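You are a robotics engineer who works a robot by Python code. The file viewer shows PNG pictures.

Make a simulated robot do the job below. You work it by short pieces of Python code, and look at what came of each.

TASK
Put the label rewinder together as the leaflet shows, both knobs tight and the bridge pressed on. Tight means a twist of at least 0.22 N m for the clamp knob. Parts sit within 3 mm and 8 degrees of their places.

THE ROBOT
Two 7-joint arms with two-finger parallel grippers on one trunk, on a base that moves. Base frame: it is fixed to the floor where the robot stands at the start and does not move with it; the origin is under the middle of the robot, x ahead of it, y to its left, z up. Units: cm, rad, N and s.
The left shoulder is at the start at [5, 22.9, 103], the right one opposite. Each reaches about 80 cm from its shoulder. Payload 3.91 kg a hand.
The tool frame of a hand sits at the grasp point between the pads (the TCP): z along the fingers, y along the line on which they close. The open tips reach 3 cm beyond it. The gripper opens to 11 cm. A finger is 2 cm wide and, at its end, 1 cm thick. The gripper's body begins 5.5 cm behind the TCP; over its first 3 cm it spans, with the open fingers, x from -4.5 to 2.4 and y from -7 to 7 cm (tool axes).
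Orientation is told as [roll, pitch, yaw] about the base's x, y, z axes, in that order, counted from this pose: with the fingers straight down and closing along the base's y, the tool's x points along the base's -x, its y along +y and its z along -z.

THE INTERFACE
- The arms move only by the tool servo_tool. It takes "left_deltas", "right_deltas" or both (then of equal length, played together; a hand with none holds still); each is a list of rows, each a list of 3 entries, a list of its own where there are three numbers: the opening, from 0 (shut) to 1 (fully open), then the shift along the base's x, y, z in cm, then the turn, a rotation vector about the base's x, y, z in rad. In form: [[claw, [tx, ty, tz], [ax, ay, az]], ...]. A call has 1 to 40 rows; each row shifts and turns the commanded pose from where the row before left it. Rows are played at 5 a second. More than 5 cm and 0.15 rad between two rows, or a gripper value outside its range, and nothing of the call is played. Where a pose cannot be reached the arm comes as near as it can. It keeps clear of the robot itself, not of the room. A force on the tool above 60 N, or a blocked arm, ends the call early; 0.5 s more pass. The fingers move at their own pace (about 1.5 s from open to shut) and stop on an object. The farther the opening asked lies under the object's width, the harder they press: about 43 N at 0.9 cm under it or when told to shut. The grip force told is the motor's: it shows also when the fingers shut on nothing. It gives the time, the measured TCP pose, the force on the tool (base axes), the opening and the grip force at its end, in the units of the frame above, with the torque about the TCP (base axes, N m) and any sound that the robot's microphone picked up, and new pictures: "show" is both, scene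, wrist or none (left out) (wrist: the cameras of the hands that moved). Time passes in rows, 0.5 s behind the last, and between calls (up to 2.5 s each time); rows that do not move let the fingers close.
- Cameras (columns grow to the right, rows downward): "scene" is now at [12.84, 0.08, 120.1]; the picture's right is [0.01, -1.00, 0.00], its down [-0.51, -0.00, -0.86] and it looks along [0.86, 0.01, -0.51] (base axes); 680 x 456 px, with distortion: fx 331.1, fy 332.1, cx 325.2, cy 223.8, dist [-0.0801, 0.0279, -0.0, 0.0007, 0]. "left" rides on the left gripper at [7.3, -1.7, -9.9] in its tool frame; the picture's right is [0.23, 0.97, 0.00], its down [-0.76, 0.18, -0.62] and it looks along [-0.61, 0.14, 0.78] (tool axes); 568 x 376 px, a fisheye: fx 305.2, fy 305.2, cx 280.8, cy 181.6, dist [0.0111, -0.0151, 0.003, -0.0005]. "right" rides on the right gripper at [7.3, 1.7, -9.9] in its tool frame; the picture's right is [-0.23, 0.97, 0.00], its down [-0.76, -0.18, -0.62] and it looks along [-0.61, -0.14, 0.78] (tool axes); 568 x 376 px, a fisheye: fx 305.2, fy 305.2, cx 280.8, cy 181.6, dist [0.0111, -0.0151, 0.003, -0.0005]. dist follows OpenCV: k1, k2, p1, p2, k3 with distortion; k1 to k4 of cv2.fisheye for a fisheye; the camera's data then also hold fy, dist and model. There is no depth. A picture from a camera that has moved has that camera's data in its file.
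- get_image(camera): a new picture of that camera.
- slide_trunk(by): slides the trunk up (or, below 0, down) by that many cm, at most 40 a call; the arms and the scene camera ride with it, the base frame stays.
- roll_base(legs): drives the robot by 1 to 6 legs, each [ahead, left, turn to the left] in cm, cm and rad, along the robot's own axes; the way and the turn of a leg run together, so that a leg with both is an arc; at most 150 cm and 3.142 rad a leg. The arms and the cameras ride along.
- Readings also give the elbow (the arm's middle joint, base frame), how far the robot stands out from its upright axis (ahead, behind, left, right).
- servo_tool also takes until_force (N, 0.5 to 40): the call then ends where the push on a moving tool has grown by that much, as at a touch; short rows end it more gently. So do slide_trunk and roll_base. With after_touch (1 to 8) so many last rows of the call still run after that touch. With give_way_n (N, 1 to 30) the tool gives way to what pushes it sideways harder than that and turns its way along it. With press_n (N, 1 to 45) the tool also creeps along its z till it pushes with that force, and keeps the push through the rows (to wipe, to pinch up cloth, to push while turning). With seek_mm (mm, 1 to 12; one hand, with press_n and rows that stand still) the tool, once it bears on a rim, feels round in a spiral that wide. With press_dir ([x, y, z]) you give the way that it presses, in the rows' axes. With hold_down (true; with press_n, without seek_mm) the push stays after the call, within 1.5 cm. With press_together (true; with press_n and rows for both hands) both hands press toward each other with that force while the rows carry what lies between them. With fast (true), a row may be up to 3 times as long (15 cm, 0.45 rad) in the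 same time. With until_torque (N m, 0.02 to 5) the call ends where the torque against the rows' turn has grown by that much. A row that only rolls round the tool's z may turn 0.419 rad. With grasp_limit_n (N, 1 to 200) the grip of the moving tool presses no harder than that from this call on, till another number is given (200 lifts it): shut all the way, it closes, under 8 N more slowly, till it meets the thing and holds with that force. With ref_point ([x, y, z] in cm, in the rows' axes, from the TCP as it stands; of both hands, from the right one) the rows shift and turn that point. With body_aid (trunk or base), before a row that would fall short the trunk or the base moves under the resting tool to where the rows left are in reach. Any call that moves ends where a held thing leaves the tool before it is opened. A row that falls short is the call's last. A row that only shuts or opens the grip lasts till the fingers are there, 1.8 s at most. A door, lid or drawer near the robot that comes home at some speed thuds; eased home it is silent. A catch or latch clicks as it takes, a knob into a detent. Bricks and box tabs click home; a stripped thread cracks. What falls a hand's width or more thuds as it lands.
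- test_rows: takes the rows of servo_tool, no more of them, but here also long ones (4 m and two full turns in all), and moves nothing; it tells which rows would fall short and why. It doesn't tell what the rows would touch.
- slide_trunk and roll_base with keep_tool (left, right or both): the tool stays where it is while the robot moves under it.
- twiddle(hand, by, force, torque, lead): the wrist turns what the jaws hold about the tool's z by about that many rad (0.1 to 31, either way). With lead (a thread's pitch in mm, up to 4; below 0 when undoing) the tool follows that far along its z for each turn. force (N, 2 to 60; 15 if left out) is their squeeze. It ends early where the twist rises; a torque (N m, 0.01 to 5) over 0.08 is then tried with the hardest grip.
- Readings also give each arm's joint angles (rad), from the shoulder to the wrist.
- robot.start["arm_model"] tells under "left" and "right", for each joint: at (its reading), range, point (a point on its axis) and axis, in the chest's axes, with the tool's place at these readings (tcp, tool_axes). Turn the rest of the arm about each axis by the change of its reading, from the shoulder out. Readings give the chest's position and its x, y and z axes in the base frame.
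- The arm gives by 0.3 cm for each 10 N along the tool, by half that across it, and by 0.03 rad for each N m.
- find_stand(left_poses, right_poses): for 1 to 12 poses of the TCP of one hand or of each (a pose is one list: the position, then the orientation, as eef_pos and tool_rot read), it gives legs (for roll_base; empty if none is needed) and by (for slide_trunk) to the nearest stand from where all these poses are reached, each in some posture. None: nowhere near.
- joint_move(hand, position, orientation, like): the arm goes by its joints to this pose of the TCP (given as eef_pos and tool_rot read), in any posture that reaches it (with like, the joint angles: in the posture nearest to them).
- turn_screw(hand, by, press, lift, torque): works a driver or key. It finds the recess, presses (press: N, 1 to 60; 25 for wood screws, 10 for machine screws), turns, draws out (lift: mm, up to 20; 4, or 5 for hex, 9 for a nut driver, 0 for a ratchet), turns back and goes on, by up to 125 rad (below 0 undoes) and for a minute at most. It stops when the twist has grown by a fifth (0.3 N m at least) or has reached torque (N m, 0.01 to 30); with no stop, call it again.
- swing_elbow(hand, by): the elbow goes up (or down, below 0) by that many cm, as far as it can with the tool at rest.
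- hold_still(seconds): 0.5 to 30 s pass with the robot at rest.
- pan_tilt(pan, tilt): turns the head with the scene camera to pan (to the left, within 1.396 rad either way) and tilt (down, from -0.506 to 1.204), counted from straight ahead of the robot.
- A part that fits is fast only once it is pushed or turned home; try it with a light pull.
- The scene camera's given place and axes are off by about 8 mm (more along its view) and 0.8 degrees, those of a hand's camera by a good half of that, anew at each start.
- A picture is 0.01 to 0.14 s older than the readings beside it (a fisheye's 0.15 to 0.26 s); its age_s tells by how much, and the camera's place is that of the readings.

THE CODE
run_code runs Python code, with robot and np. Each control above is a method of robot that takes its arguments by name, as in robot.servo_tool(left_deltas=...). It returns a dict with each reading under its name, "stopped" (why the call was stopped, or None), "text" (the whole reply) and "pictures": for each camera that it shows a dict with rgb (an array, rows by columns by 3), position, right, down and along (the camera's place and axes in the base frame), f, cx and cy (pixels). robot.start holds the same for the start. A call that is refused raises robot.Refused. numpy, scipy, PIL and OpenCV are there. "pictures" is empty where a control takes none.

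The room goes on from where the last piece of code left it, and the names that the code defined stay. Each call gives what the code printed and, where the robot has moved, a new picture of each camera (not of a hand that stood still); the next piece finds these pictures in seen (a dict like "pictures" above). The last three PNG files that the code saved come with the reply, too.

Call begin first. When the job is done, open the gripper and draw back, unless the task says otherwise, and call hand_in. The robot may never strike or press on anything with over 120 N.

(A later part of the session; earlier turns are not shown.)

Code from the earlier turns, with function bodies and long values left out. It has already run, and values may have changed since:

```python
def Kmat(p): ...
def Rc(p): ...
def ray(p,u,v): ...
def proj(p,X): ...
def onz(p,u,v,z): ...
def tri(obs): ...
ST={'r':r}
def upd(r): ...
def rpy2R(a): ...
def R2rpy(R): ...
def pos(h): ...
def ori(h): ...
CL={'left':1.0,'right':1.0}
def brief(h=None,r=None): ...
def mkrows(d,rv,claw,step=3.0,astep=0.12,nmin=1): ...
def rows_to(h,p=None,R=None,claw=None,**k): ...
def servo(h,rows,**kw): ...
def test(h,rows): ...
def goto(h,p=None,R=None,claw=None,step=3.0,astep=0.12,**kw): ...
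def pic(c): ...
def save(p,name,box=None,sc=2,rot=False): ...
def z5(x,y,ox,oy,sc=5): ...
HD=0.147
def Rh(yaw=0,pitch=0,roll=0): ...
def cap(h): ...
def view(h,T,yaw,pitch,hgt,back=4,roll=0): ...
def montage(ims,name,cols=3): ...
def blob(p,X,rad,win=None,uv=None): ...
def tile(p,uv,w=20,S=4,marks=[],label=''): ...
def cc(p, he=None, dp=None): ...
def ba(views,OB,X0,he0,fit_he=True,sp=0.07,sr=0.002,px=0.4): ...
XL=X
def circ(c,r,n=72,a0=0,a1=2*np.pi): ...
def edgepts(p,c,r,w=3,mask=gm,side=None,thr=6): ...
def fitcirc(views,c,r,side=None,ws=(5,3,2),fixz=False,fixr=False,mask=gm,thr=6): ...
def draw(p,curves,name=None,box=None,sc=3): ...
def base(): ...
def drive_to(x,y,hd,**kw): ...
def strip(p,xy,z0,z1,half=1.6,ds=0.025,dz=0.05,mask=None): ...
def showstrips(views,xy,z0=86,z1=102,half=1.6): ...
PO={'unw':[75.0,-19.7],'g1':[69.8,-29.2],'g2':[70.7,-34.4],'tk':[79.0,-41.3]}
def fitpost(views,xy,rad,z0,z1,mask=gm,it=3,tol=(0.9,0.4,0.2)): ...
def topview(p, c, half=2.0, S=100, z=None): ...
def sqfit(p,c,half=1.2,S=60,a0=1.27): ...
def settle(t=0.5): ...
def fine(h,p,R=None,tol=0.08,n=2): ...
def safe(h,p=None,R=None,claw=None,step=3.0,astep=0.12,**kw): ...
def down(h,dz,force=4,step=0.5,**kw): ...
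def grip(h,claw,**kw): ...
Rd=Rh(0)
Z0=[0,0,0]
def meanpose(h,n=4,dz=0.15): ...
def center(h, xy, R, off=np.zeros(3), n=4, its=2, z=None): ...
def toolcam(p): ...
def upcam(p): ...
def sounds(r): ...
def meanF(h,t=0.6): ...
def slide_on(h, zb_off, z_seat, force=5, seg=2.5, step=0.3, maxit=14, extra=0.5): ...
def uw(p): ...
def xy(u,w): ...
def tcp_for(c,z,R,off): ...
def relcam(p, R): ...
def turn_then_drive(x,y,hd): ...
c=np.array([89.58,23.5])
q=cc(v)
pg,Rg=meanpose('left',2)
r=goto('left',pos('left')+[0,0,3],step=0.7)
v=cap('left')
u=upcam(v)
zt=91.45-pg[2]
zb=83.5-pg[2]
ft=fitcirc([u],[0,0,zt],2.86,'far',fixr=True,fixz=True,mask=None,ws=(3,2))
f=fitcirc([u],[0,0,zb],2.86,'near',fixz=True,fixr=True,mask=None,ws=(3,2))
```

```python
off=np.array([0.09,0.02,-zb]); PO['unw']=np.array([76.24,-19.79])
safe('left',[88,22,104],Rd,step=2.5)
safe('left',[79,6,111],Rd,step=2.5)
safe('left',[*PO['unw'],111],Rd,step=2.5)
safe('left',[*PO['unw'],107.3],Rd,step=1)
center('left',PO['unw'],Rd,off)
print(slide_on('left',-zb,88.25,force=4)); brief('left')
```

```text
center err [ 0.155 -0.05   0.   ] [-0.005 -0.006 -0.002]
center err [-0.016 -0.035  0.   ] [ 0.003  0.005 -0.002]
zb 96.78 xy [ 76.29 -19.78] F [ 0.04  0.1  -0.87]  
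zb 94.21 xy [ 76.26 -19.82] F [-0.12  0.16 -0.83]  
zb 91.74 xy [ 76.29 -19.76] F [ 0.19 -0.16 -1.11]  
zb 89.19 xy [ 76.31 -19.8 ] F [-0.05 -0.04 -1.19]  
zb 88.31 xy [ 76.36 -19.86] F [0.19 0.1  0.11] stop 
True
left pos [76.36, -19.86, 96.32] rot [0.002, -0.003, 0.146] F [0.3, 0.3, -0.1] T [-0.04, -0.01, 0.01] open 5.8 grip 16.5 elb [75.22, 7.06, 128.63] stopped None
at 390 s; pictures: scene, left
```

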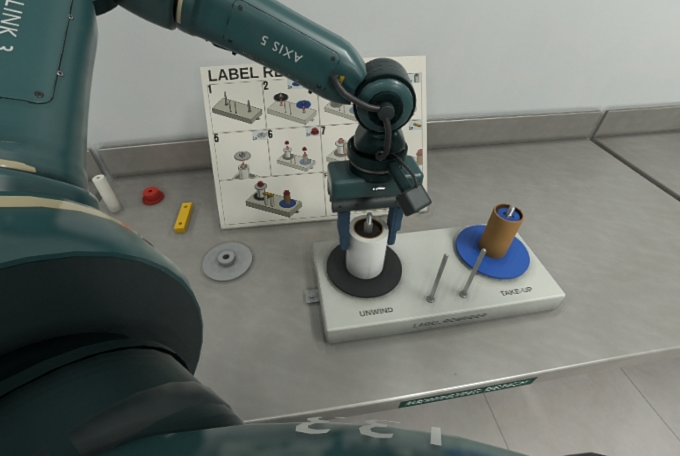

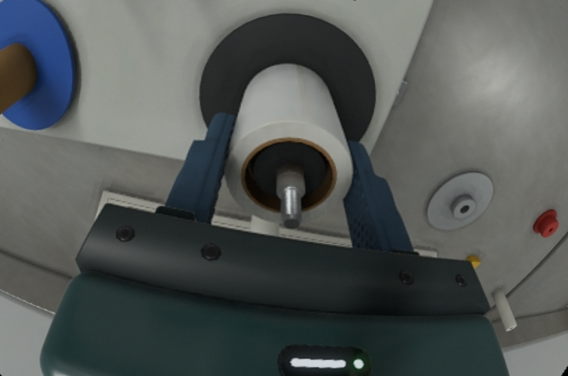

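```python
r=grip('left',0.75); print(sounds(r))
safe('left',pos('left')+[0,0,9],step=2)
c=np.array([80.75,4.11])
safe('left',[78,2,104],Rd,claw=0.45)
safe('left',[*c,89.5],Rd,step=2); center('left',c,Rd)
v=cap('left');q=cc(v); b=blob(q,XL['grey'],0.6,win=14); print(onz(q,*b,84.9))
r=down('left',3.2,force=3,step=0.25); brief('left')
```

```text
[]
center err [0.016 0.054 0.   ] [-0.001  0.002  0.003]
center err [ 0.014 -0.002  0.   ] [-0.001  0.002  0.003]
[80.635  4.104 84.9  ]
left pos [80.71, 4.06, 87.03] rot [0.001, -0.001, 0.144] F [-0.1, 0.3, -0.3] T [-0.02, 0.01, 0.02] open 4.91 grip 0.1 elb [62.98, 28.32, 105.65] stopped stopped in row 13 (left hand): the force on the tool changed by as much as was asked; the commanded pose now lies on the row's line, as far along as the tool got
at 405 s; pictures: scene, left
```

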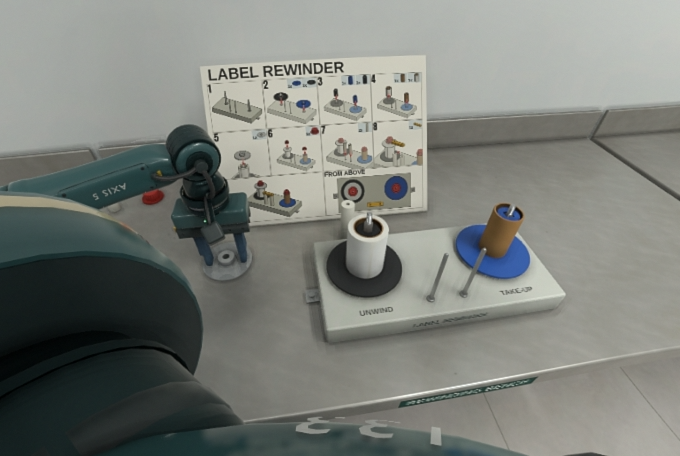

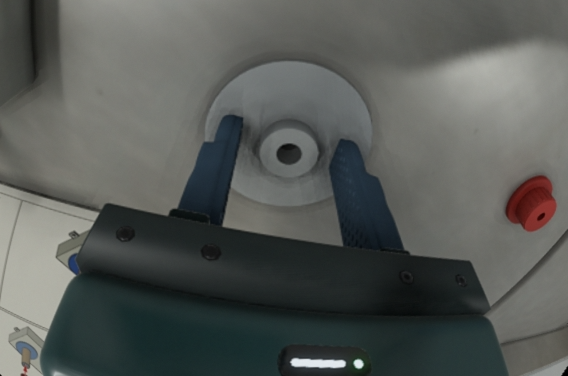

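```python
servo('left',[[CL['left'],[0,0,0.08],Z0],[CL['left'],Z0,Z0]])
pg=pos('left')
r=grip('left',0.0,grasp_limit_n=28); brief('left')
r=goto('left',pos('left')+[0,0,3],step=0.7); print(meanF('left')); brief('left')
v=cap('left'); u=upcam(v); zt=84.9-87.05; zb=83.5-87.05
ft=fitcirc([u],[0,0,zt],0.61,None,fixr=True,fixz=True,mask=None,ws=(3,2)); print(zt,ft)
f=fitcirc([u],[0,0,zb+0.4],4.42,'far',fixr=True,mask=None,ws=(3,2)); print(f)
f2=fitcirc([u],[0,0,zb],4.42,'near',fixr=True,mask=None,ws=(3,2)); print(f2)
draw(u,[circ(ft[0],ft[1],24),circ(f[0],f[1],48)],'a.png',(190,40,390,240),5);
safe('left',[80,3,105.5],Rd,step=2.5)
safe('left',[*PO['unw'],105.5],Rd,step=2.5)
```

```text
left pos [80.79, 4.06, 86.89] rot [0.001, -0.003, 0.143] F [0.7, -0.1, -0.2] T [-0.02, 0.02, 0.01] open 2.94 grip 25.2 elb [63.34, 28.4, 105.44] stopped None
[-0.27  0.3  -0.96]
left pos [80.76, 4.23, 89.93] rot [0.001, -0.003, 0.143] F [-0.6, -0.1, -0.9] T [0.0, 0.01, 0.01] open 2.94 grip 25.3 elb [63.34, 28.69, 105.55] stopped None
-2.1499999999999915 (array([ 0.089, -0.039, -2.15 ]), np.float64(0.6102379759579444), np.float64(0.022324965102305083), 74)
(array([-0.043, -0.086, -2.969]), np.float64(4.419999598813871), np.float64(0.010866217713371817), 35)
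(array([-0.027, -0.07 , -2.925]), np.float64(4.41999987646874), np.float64(0.005175224183008531), 25)
at 414 s; pictures: scene, left, a.png
```

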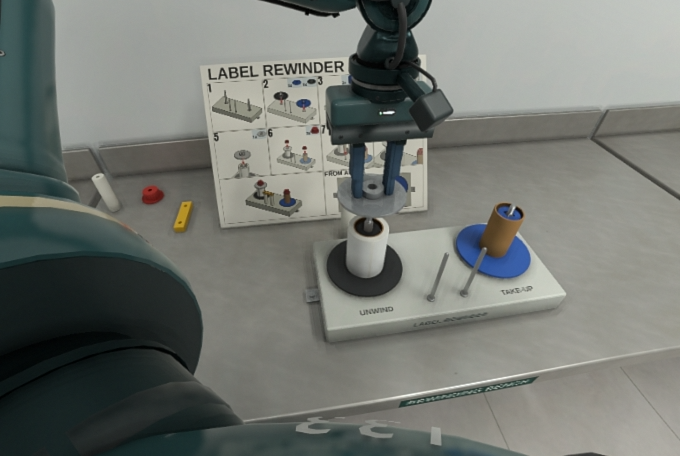

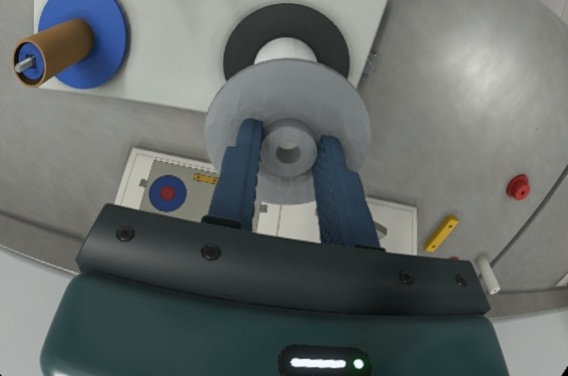

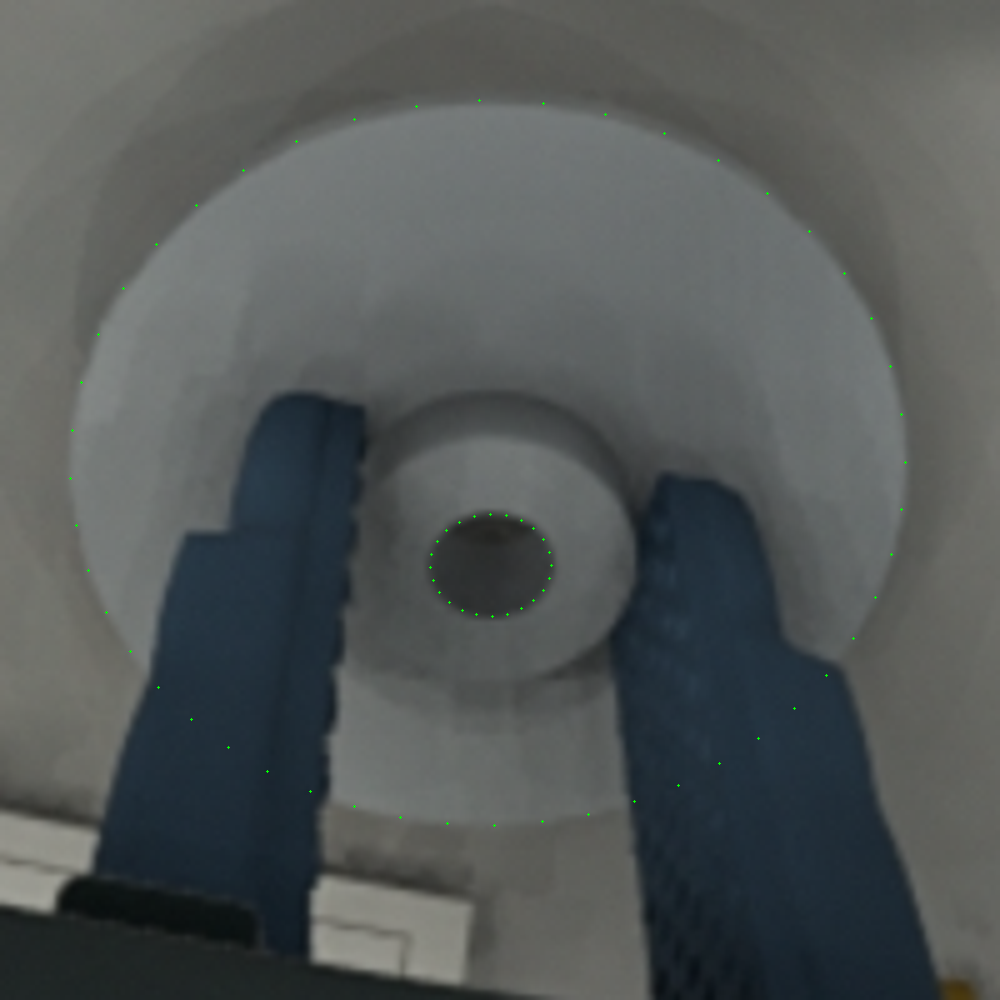

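```python
off=np.array([0.0,-0.03,3.45])
safe('left',[*PO['unw'],103],Rd,step=1)
center('left',PO['unw'],Rd,off)
print(slide_on('left',3.45,96.25,force=4,step=0.25)); brief('left')
v=cap('left'); save(v,'a.png',(200,80,380,230),6)
```

```text
center err [-0.056  0.073  0.   ] [-0.001  0.004  0.006]
center err [-0.03  -0.047  0.   ] [-0.004  0.004 -0.002]
zb 97.26 xy [ 76.26 -19.74] F [ 0.   -0.27 -0.62]  
zb 96.40 xy [ 76.26 -19.79] F [ 0.41 -0.31  0.16] stop 
True
left pos [76.26, -19.79, 99.85] rot [-0.004, 0.006, 0.15] F [0.0, -0.4, 0.1] T [-0.01, 0.0, 0.0] open 2.94 grip 24.9 elb [74.6, 8.57, 129.05] stopped None
at 425 s; pictures: scene, left, a.png
```

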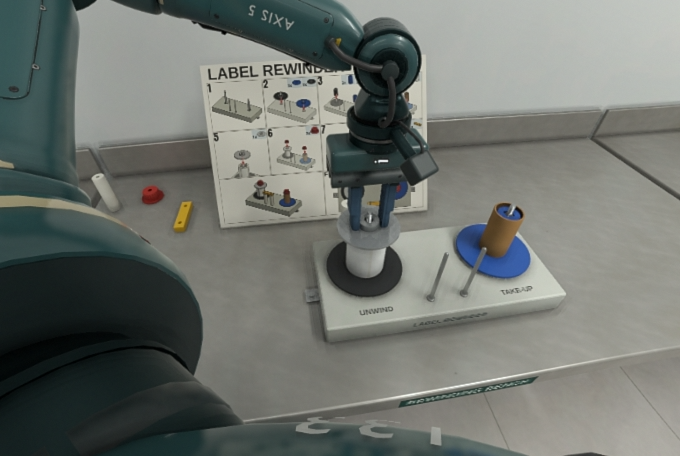

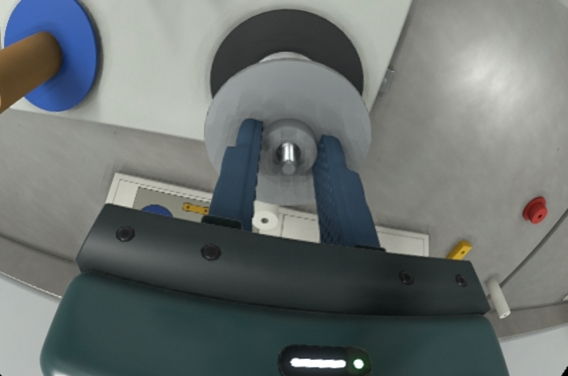

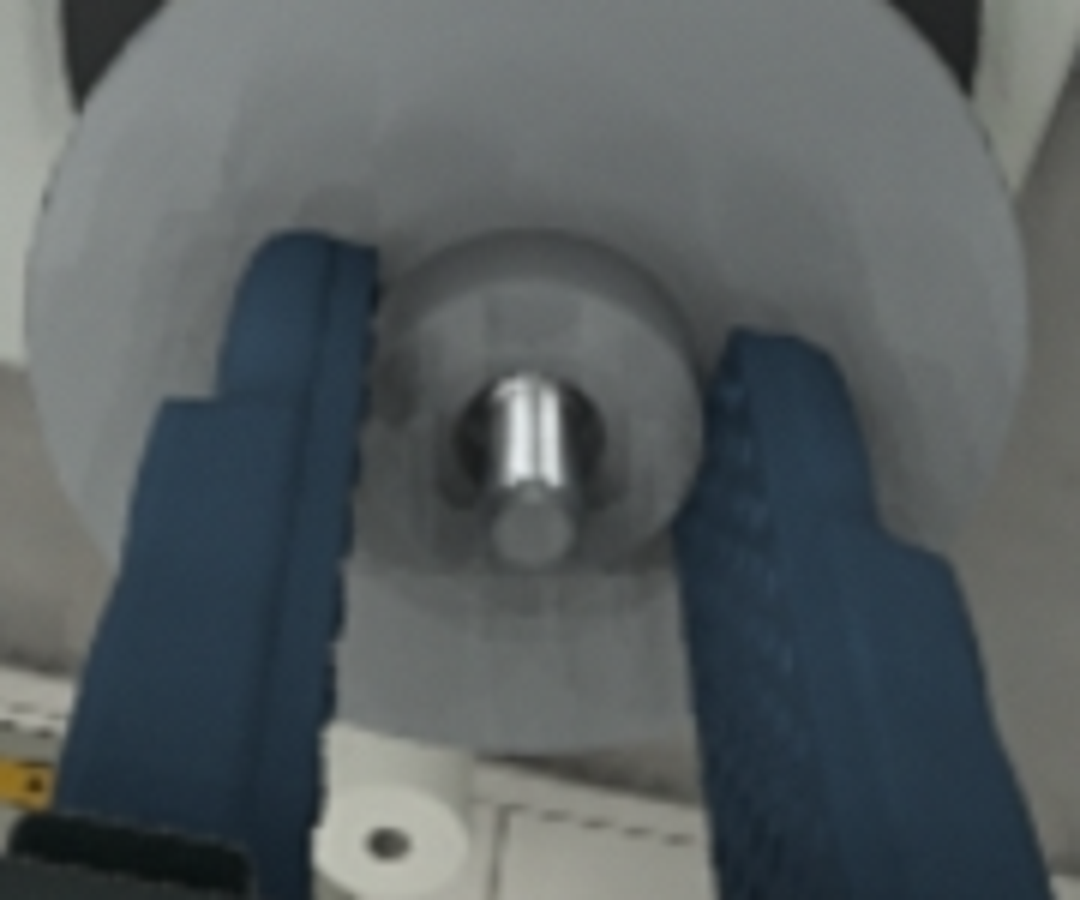

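```python
r=grip('left',0.42); print(sounds(r))
safe('left',pos('left')+[0,0,6],step=2); settle()
v=cap('left');q=cc(v); print(fitcirc([q],[*PO['unw'],96.7],4.42,'far',fixr=True,mask=None,ws=(3,2)))
c=np.array([77.8,23.715])
safe('left',[78,2,105],Rd,claw=0.39)
safe('left',[*c,100],Rd)
safe('left',[*c,89.8],Rd,step=2); center('left',c,Rd)
v=cap('left');q=cc(v); b=blob(q,XL['knob1'],0.38,win=14); print(onz(q,*b,85.55)); save(v,'a.png',(200,60,380,210),6)
r=down('left',3.3,force=3,step=0.25); brief('left')
```

```text
[]
(array([ 76.147, -19.836,  96.957]), np.float64(4.419999126493269), np.float64(0.017501935887385578), 45)
center err [0.182 0.141 0.   ] [0.    0.002 0.001]
center err [-0.026  0.039  0.   ] [ 0.    -0.007  0.001]
[77.811 23.836 85.55 ]
left pos [77.71, 23.71, 86.96] rot [-0.001, -0.001, 0.145] F [0.5, 0.8, 0.6] T [0.02, 0.02, 0.0] open 4.33 grip 0.0 elb [48.64, 31.29, 102.5] stopped stopped in row 14 (left hand): the force on the tool changed by as much as was asked; the commanded pose now lies on the row's line, as far along as the tool got
at 442 s; pictures: scene, left, a.png
```

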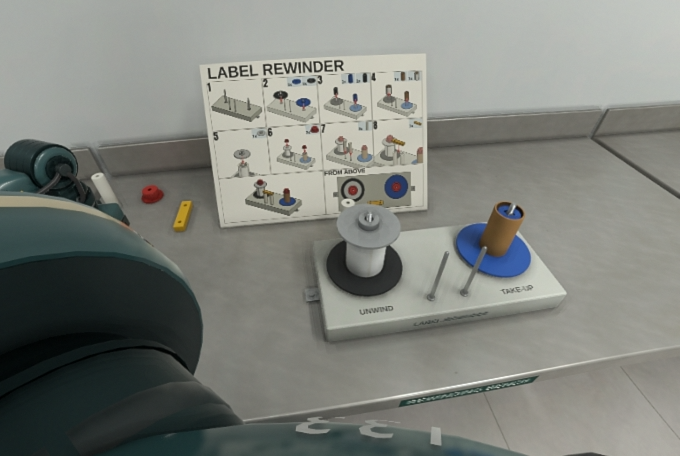

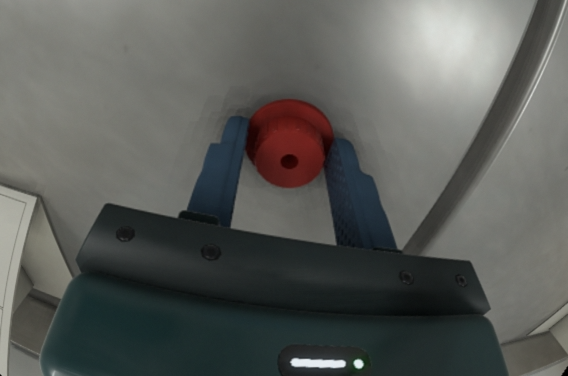

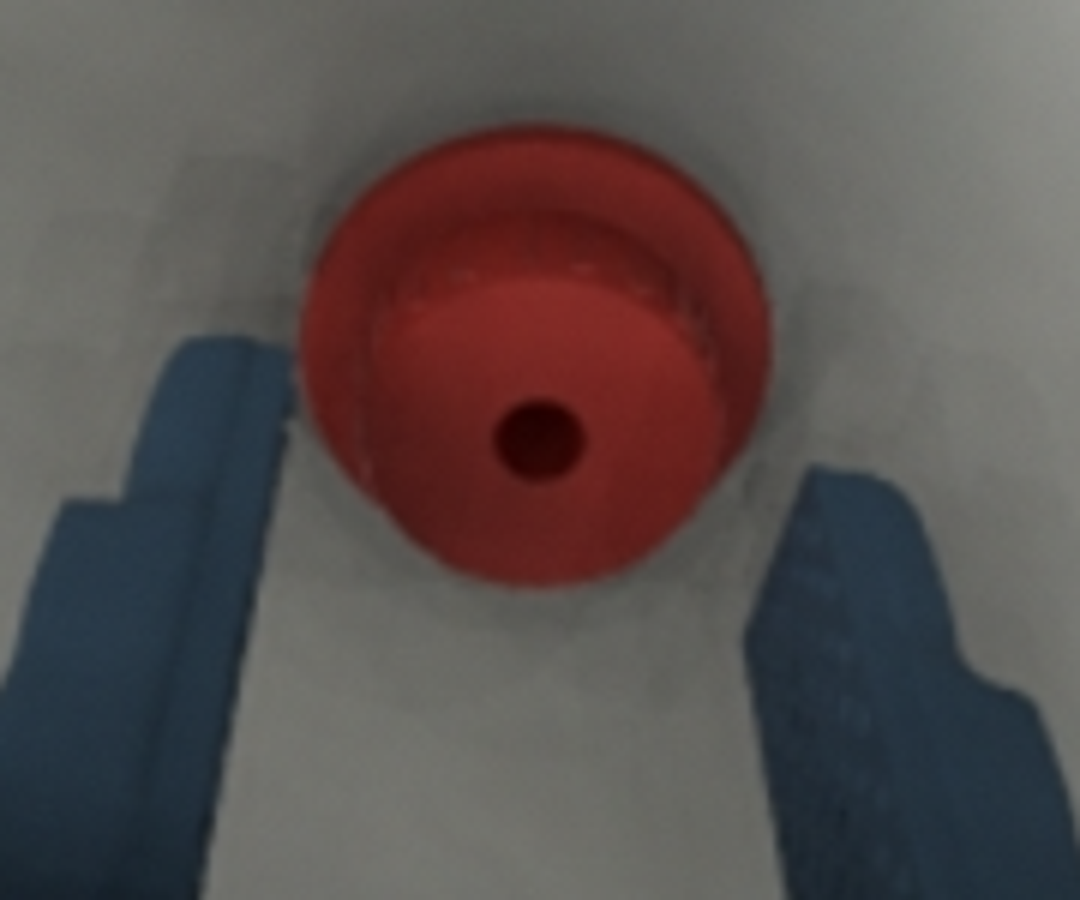

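```python
servo('left',[[CL['left'],[0.03,0.04,0.15],Z0],[CL['left'],Z0,Z0]])
pg=pos('left')
r=grip('left',0.0,grasp_limit_n=30); brief('left')
r=goto('left',pos('left')+[0,0,3],step=0.7); print(meanF('left')); brief('left')
v=cap('left'); u=upcam(v); zt=85.55-87.1; zb=83.5-87.1
ft=fitcirc([u],[0,0,zt],0.39,None,fixz=True,mask=None,ws=(3,2)); print(zt,ft)
f=fitcirc([u],[0,0,zt],1.66,'far',fixr=True,fixz=True,mask=None,ws=(3,2)); print(f)
f2=fitcirc([u],[0,0,zb],2.42,'near',fixr=True,fixz=True,mask=None,ws=(3,2)); print(f2)
draw(u,[circ(ft[0],ft[1],24),circ(f[0],f[1],48),circ(f2[0],f2[1],48)],'a.png',(210,70,370,210),6);
safe('left',[79,20,104],Rd,step=2.5)
safe('left',[78,0,106],Rd,step=2.5)
safe('left',[*PO['unw'],106],Rd,step=2.5)
print(ST['r']['text'])
```

```text
left pos [77.82, 23.71, 87.19] rot [0.0, -0.004, 0.151] F [-0.3, 0.3, 0.9] T [-0.02, -0.01, 0.03] open 3.13 grip 27.4 elb [48.8, 30.91, 102.5] stopped None
[-0.38 -0.11  0.01]
left pos [77.69, 23.7, 90.14] rot [0.0, -0.002, 0.151] F [-0.5, -0.2, -0.3] T [-0.02, 0.01, 0.02] open 3.13 grip 28.1 elb [49.27, 31.49, 102.87] stopped None
-1.5499999999999972 (array([ 0.047,  0.079, -1.55 ]), np.float64(0.42156350317187363), np.float64(0.007282835230481122), 74)
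(array([-0.016,  0.053, -1.55 ]), np.float64(1.6599649404870598), np.float64(0.0146472692638272), 40)
(array([ 0.114,  0.084, -3.6  ]), np.float64(2.419990926608017), np.float64(0.01011392387716814), 28)
Traceback (most recent call last):
  File "code54", line 11, in <module>
    safe('left',[79,20,104],Rd,step=2.5)
    ~~~~^^^^^^^^^^^^^^^^^^^^^^^^^^^^^^^^
  File "code21", line 11, in safe
    if 'every row' not in t: raise Exception(t)
                             ^^^^^^^^^^^^^^^^^^
Exception: left hand would fall short: row 6 (row 6: joint 1, 6 at its end (1 is at the shoulder); short by 2.3 cm and 0.0 rad; another posture of the arm reaches the last pose; with body_aid the robot looks for a place from which the rows are in reach)
at 446 s; pictures: scene, left, a.png
```

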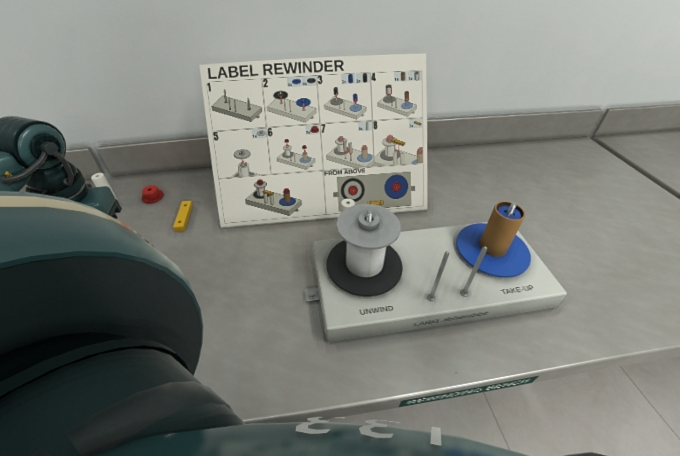

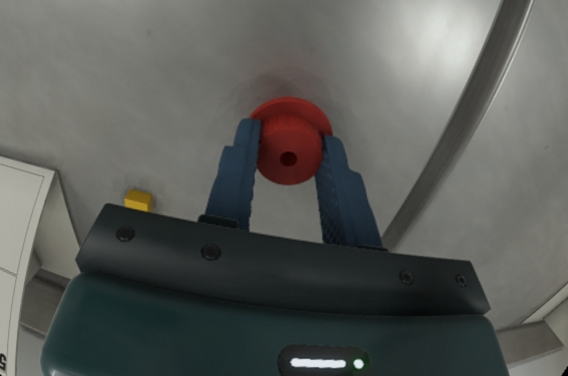

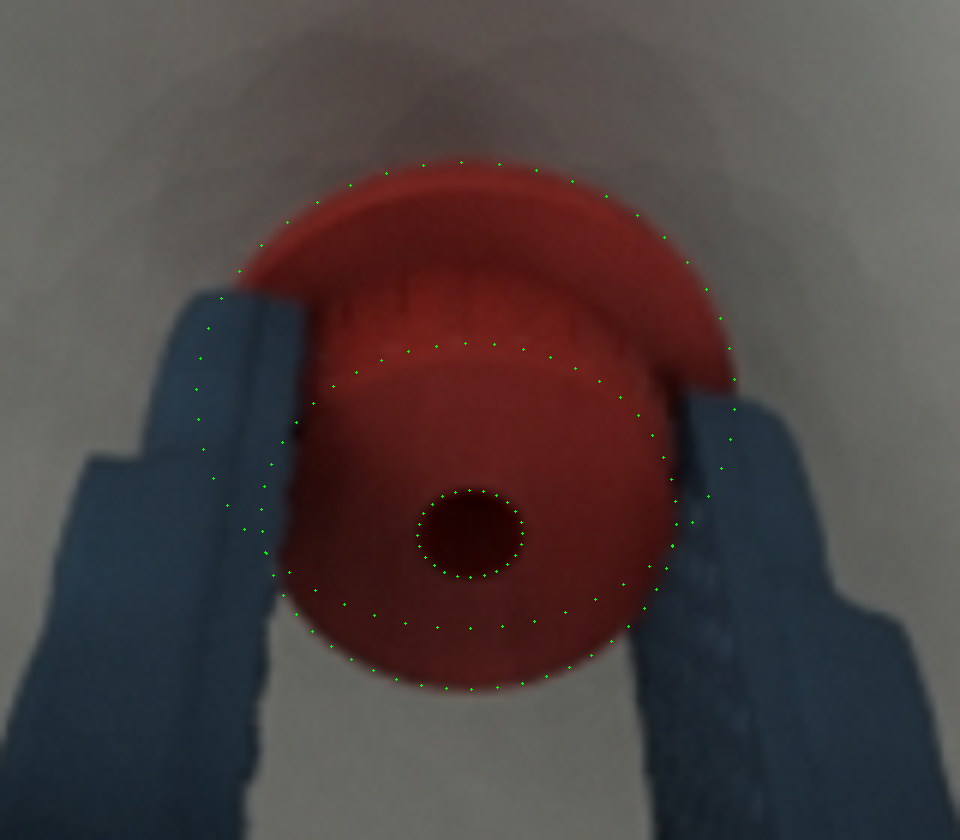

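```python
safe('left',[78.5,14,97],Rd,step=2.5)
safe('left',[78,0,104],Rd,step=2.5)
safe('left',[77,-8,106],Rd,step=2.5)
safe('left',[*PO['unw'],106],Rd,step=2.5); settle()
print(ST['r']['text'])
print(test('left',[[0,Z0,[0,0,0.3]]]*14))
```

```text
time_s: 452.8
left_eef_pos: [76.32, -19.78, 106.12]
left_tool_rot: [0.0, 0.001, 0.144]
left_wrist_force: [0.6, -0.6, -1.2]
left_mean force: [-0.08, -0.37, -0.18]
left_ft_torque: [-0.01, 0.0, 0.0]
left_opening: 3.1
left_grip_force: 27.4
left_joint angles: [-0.897, 2.299, 1.138, 1.957, -1.134, 1.501, -1.395]
left_elbow: [75.29, 10.09, 126.26]
right_eef_pos: [38.48, -63.03, 125.47]
right_tool_rot: [0.002, -0.037, -0.586]
right_wrist_force: [0.4, 0.3, 0.4]
right_mean force: [0.17, 0.33, 0.02]
right_ft_torque: [0.02, 0.02, -0.01]
right_opening: 11.01
right_grip_force: 0.1
right_joint angles: [2.955, 1.035, -2.304, 1.665, -0.93, 2.005, -2.621]
right_elbow: [11.84, -59.76, 129.74]
trunk travel left (down, up): [-35.2, 15.1]
robot x, y, heading: [31.27, -14.33, -0.597]
stands out: [45.9, 29.5, 51.7, 55.9]
chest position: [31.43, -13.96, 113.13]
chest axes: [[0.8258, -0.5639, 0.0], [0.5639, 0.8258, 0.0], [0.0, 0.0, 1.0]]
head pan, tilt: [0.618, 0.75]
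every row is in reach
at 453 s; pictures: scene, left
```

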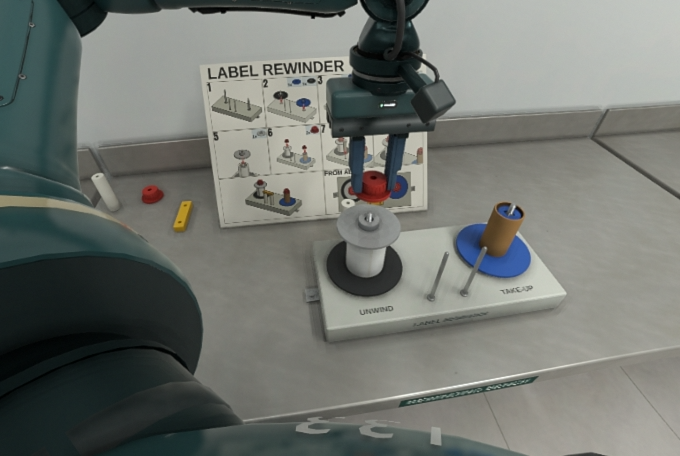

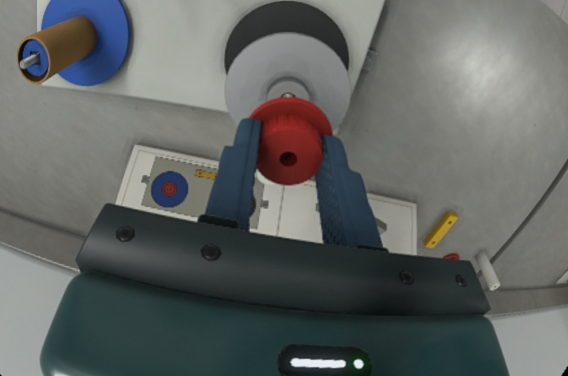

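```python
PO['unw']=np.array([76.24,-19.80]); off=np.array([-0.05,0.06,3.6])
r=servo('left',[[0,Z0,[0,0,0.28]]]*14); settle(); brief('left'); print(ST['r']['left_joint angles'])
Rk=rpy2R([0,0,ST['r']['left_tool_rot'][2]])
safe('left',tcp_for(PO['unw'],99.5,Rk,off),Rk,step=1)
center('left',PO['unw'],Rk,off,n=6)
r=down('left',1.6,force=3,step=0.15); brief('left'); print('zb',pos('left')[2]-3.6, sounds(r))
v=cap('left'); save(v,'a.png',(200,60,380,210),6)
```

```text
left pos [76.3, -19.69, 106.08] rot [0.003, 0.002, -2.215] F [-0.6, -1.2, 0.4] T [0.02, -0.03, 0.02] open 3.1 grip 27.5 elb [72.39, 9.6, 131.59] stopped None
[-0.644, 2.421, 0.808, 1.962, -0.977, 1.311, 2.421]
center err [-0.024  0.006  0.   ] [-0.002  0.003  0.001]
left pos [76.21, -19.66, 101.88] rot [0.0, 0.004, -2.219] F [0.6, 0.6, 0.1] T [0.02, 0.04, -0.03] open 3.09 grip 26.5 elb [73.22, 8.4, 130.72] stopped stopped in row 11 (left hand): the force on the tool changed by as much as was asked; the commanded pose now lies on the row's line, as far along as the tool got
zb 98.28 []
at 463 s; pictures: scene, left, a.png
```

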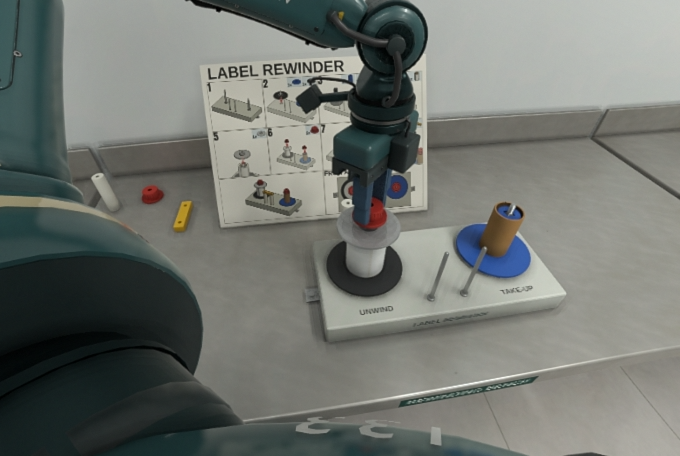

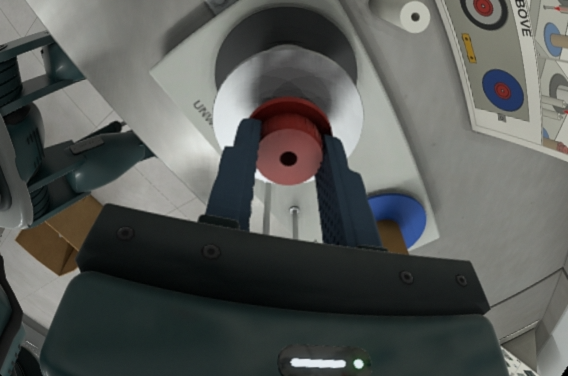

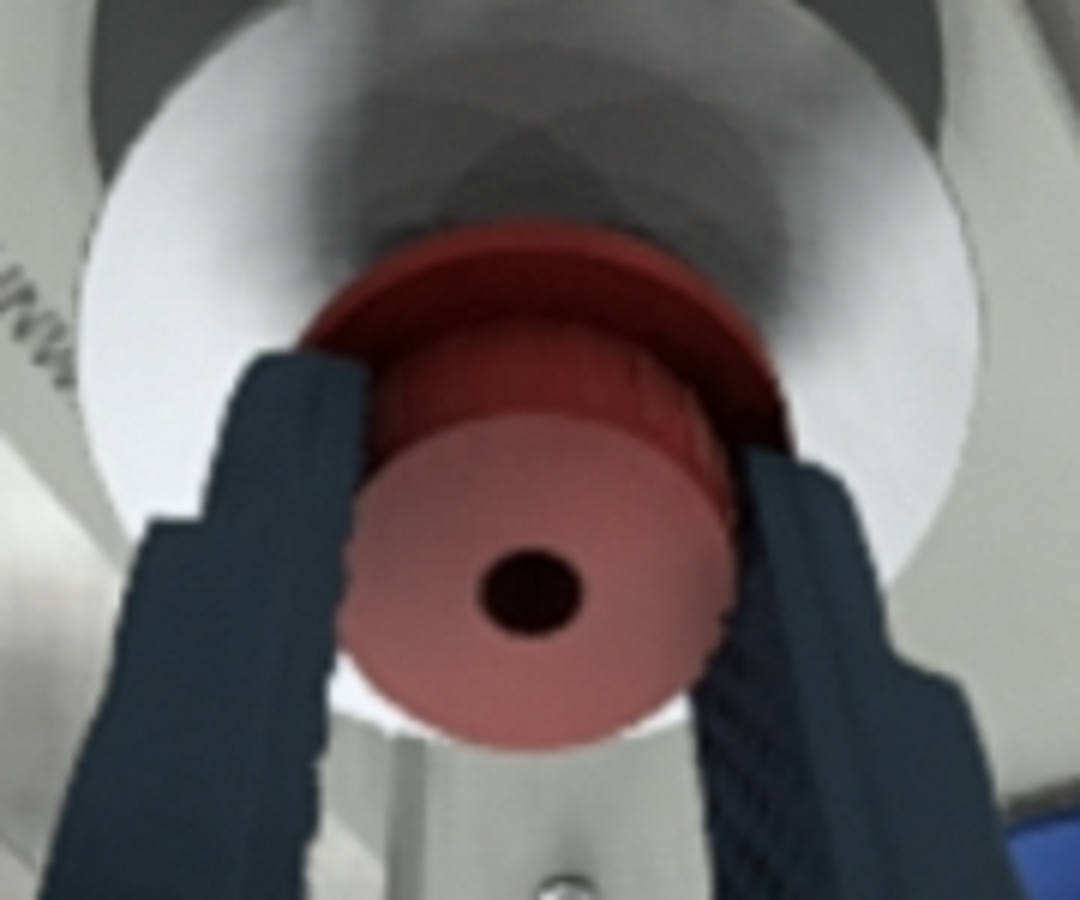

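```python
def turn(h,ang,off=None,step=0.14,**kw):
    n=int(np.ceil(abs(ang)/step)); rows=[[CL[h],Z0,[0,0,-ang/n]] for i in range(n)]
    if off is not None: kw['ref_point']=(ori(h)@np.array(off)*[1,1,0]).tolist()
    r=servo(h,rows,**kw)
    print('pos',r[h+'_eef_pos'],'rot',r[h+'_tool_rot'],'F',r[h+'_wrist_force'],'T',r[h+'_ft_torque'],'j7',r[h+'_joint angles'][6],r['stopped'] or '',sounds(r) or '')
    return r
for i in range(3):
    r=turn('left',1.65,off,press_n=3,until_torque=0.15)
    if r['stopped']: break
print(r['text'])
```

```text
pos [76.22, -19.71, 101.84] rot [-0.002, -0.001, 2.416] F [-2.8, -0.2, 3.3] T [-0.01, -0.02, 0.05] j7 0.864  
pos [76.23, -19.84, 101.77] rot [-0.003, -0.005, 0.77] F [-0.8, 1.8, 3.1] T [-0.05, 0.0, 0.04] j7 -0.752  
pos [76.2, -19.76, 101.8] rot [0.001, -0.003, -0.887] F [-1.0, 3.3, 0.5] T [-0.03, -0.01, 0.0] j7 -2.391  
time_s: 472.0
left_eef_pos: [76.2, -19.76, 101.8]
left_tool_rot: [0.001, -0.003, -0.887]
left_wrist_force: [-1.0, 3.3, 0.5]
left_ft_torque: [-0.03, -0.01, 0.0]
left_opening: 3.08
left_grip_force: 26.2
left_joint angles: [-0.977, 2.286, 1.105, 2.011, -1.227, 1.417, -2.391]
left_elbow: [76.23, 10.15, 124.83]
right_eef_pos: [38.47, -63.0, 125.48]
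right_tool_rot: [0.002, -0.037, -0.586]
right_wrist_force: [-0.6, -0.1, 0.8]
right_ft_torque: [-0.04, 0.01, -0.01]
right_opening: 11.01
right_grip_force: 0.1
right_joint angles: [2.953, 1.035, -2.304, 1.665, -0.93, 2.005, -2.621]
right_elbow: [11.84, -59.76, 129.74]
left joints allow a turn about the tool's z of: [0.524, -5.585]
trunk travel left (down, up): [-35.2, 15.1]
robot x, y, heading: [31.27, -14.33, -0.597]
stands out: [45.0, 29.5, 52.1, 55.8]
chest position: [31.43, -13.94, 113.15]
chest axes: [[0.8258, -0.5639, 0.0002], [0.5639, 0.8258, -0.0002], [-0.0001, 0.0003, 1.0]]
head pan, tilt: [0.618, 0.75]
at 472 s; pictures: scene, left
```

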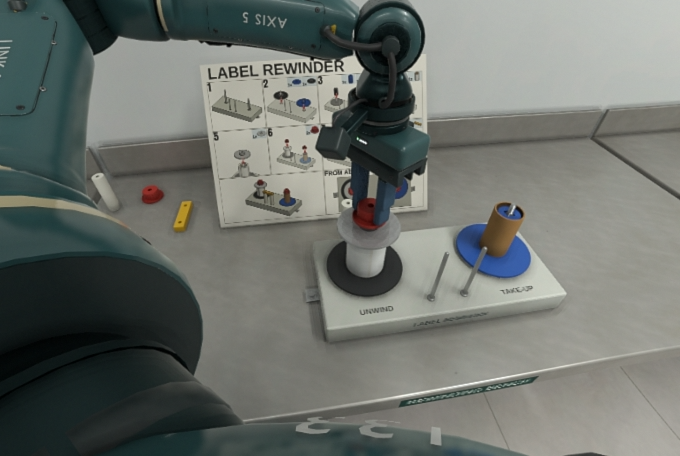

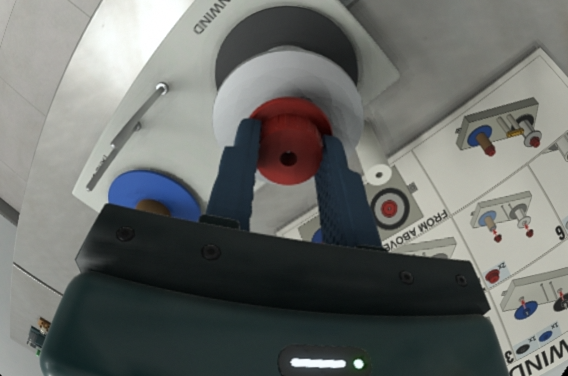

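```python
print(meanF('left'))
r=servo('left',[[0,[-0.015,0.04,0],Z0],[0,Z0,Z0]]); print(meanF('left'))
r=servo('left',mkrows([0,0,0.3],Z0,0,step=0.05),until_force=3); brief('left'); print(meanF('left'))
```

```text
[-0.04  2.78  1.23]
[1.12 1.45 0.57]
left pos [76.2, -19.76, 101.8] rot [-0.003, -0.001, -0.884] F [0.3, -0.7, -0.3] T [0.02, 0.0, -0.02] open 3.07 grip 25.3 elb [75.9, 9.98, 125.91] stopped stopped in row 6 (left hand): the force on the tool changed by as much as was asked; the commanded pose now lies on the row's line, as far along as the tool got
[-0.1  -0.37 -0.39]
at 476 s; pictures: scene
```

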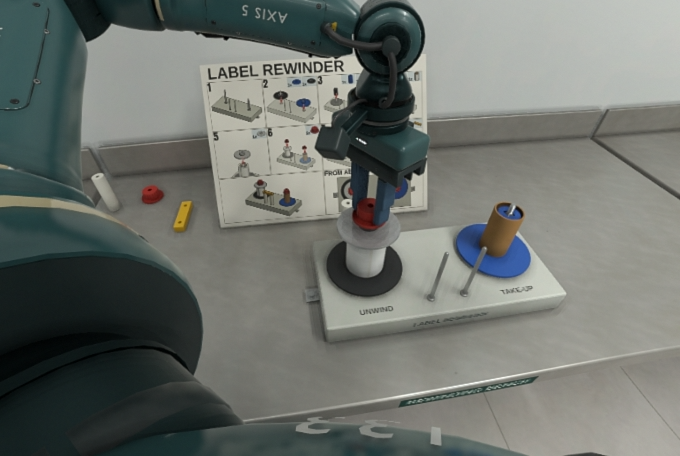

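```python
grip('left',0.36)
r=servo('left',[[0.36,Z0,[0,0,0.3]]]*6+[[0.36,Z0,Z0]]); Rk=rpy2R([0,0,ST['r']['left_tool_rot'][2]])
center('left',[76.22,-19.77],Rk,z=101.8)
r=upd(robot.twiddle(hand='left',by=12.0,force=15,lead=1.25)); print(r['text'])
v=cap('left'); save(v,'a.png',(200,60,380,210),6)
```

```text
center err [ 0.    -0.012  0.044] [-0.001  0.     0.006]
center err [ 0.072 -0.01   0.008] [-0.001  0.001 -0.002]
time_s: 533.4
left_eef_pos: [76.13, -19.78, 101.46]
left_tool_rot: [-0.001, 0.003, 1.468]
left_wrist_force: [0.7, 1.4, 1.1]
left_mean force: [0.08, 0.13, 0.01]
left_ft_torque: [-0.03, -0.01, 0.01]
left_opening: 5.07
left_grip_force: 0.1
left_joint angles: [-0.621, 2.515, 0.62, 2.014, -0.958, 1.089, -0.209]
left_elbow: [71.68, 6.88, 133.68]
right_eef_pos: [38.48, -63.03, 125.47]
right_tool_rot: [0.002, -0.037, -0.586]
right_wrist_force: [0.7, 0.1, -0.3]
right_mean force: [-0.05, -0.13, -0.13]
right_ft_torque: [-0.03, 0.0, -0.02]
right_opening: 11.01
right_grip_force: 0.1
right_joint angles: [2.955, 1.035, -2.304, 1.665, -0.93, 2.007, -2.621]
right_elbow: [11.61, -59.63, 129.62]
trunk travel left (down, up): [-35.2, 15.1]
robot x, y, heading: [31.27, -14.33, -0.597]
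stands out: [47.7, 29.5, 47.3, 55.9]
chest position: [31.48, -13.98, 113.12]
chest axes: [[0.8258, -0.5639, 0.0], [0.5639, 0.8258, 0.0], [0.0, 0.0, 1.0]]
head pan, tilt: [0.618, 0.75]
fingers rolled: 12.008
strokes: 6
at 533 s; pictures: scene, left, a.png
```

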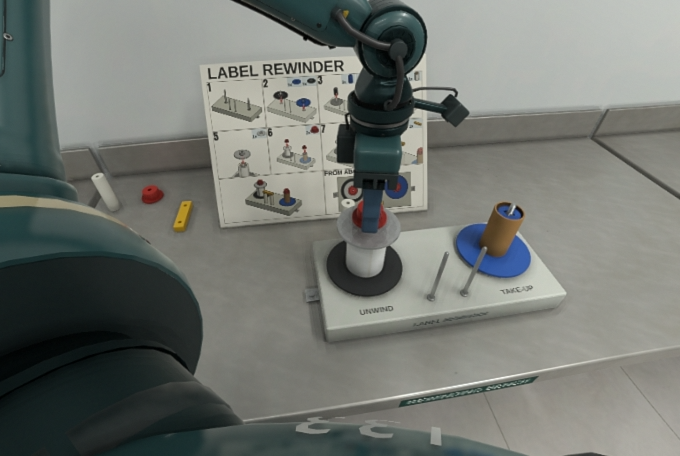

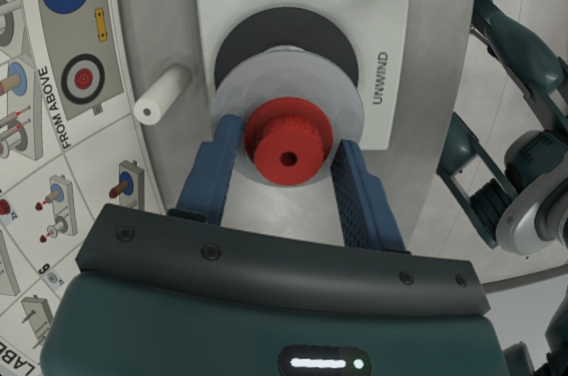

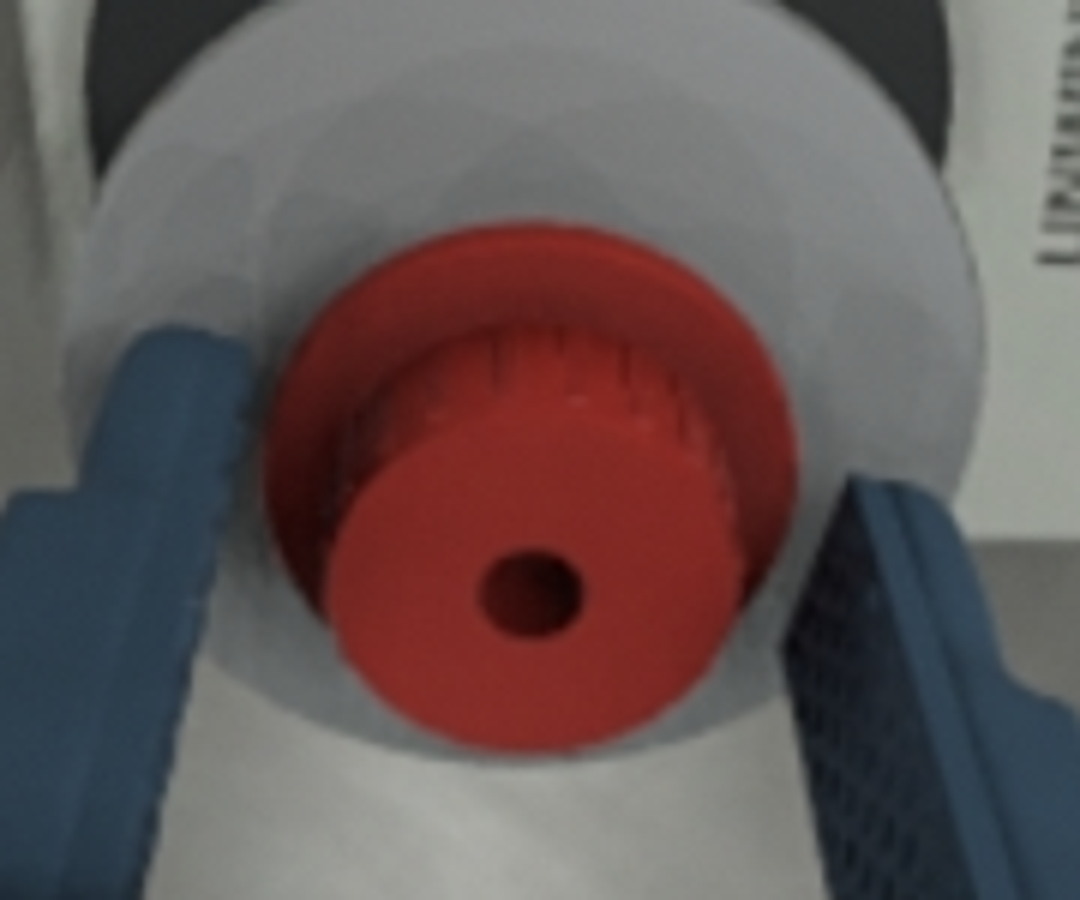

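```python
CL['left']=0.46
servo('left',[[0.46,[0,0,0.08],Z0],[0.46,Z0,Z0]])
r=upd(robot.twiddle(hand='left',by=14.0,force=15,lead=1.25)); print(r['stopped']); print('\n'.join(r['text'].split('\n')[:9]+r['text'].split('\n')[-5:]))
v=cap('left'); save(v,'a.png',(200,60,380,210),6)
```

```text
it turns too hard, or the strokes slip, at about 0.47 N m
time_s: 594.5
left_eef_pos: [76.35, -19.83, 101.43]
left_tool_rot: [-0.003, 0.008, 1.618]
left_wrist_force: [0.7, 0.5, 0.7]
left_mean force: [0.03, -0.03, -0.28]
left_ft_torque: [-0.03, -0.01, 0.01]
left_opening: 5.06
left_grip_force: 0.1
left_joint angles: [-0.604, 2.532, 0.595, 2.016, -0.941, 1.068, -0.072]
chest axes: [[0.8258, -0.5639, 0.0], [0.5639, 0.8258, 0.0], [0.0, 0.0, 1.0]]
head pan, tilt: [0.618, 0.75]
fingers rolled: 9.303
strokes: 8
stopped: it turns too hard, or the strokes slip, at about 0.47 N m
at 595 s; pictures: scene, left, a.png
```

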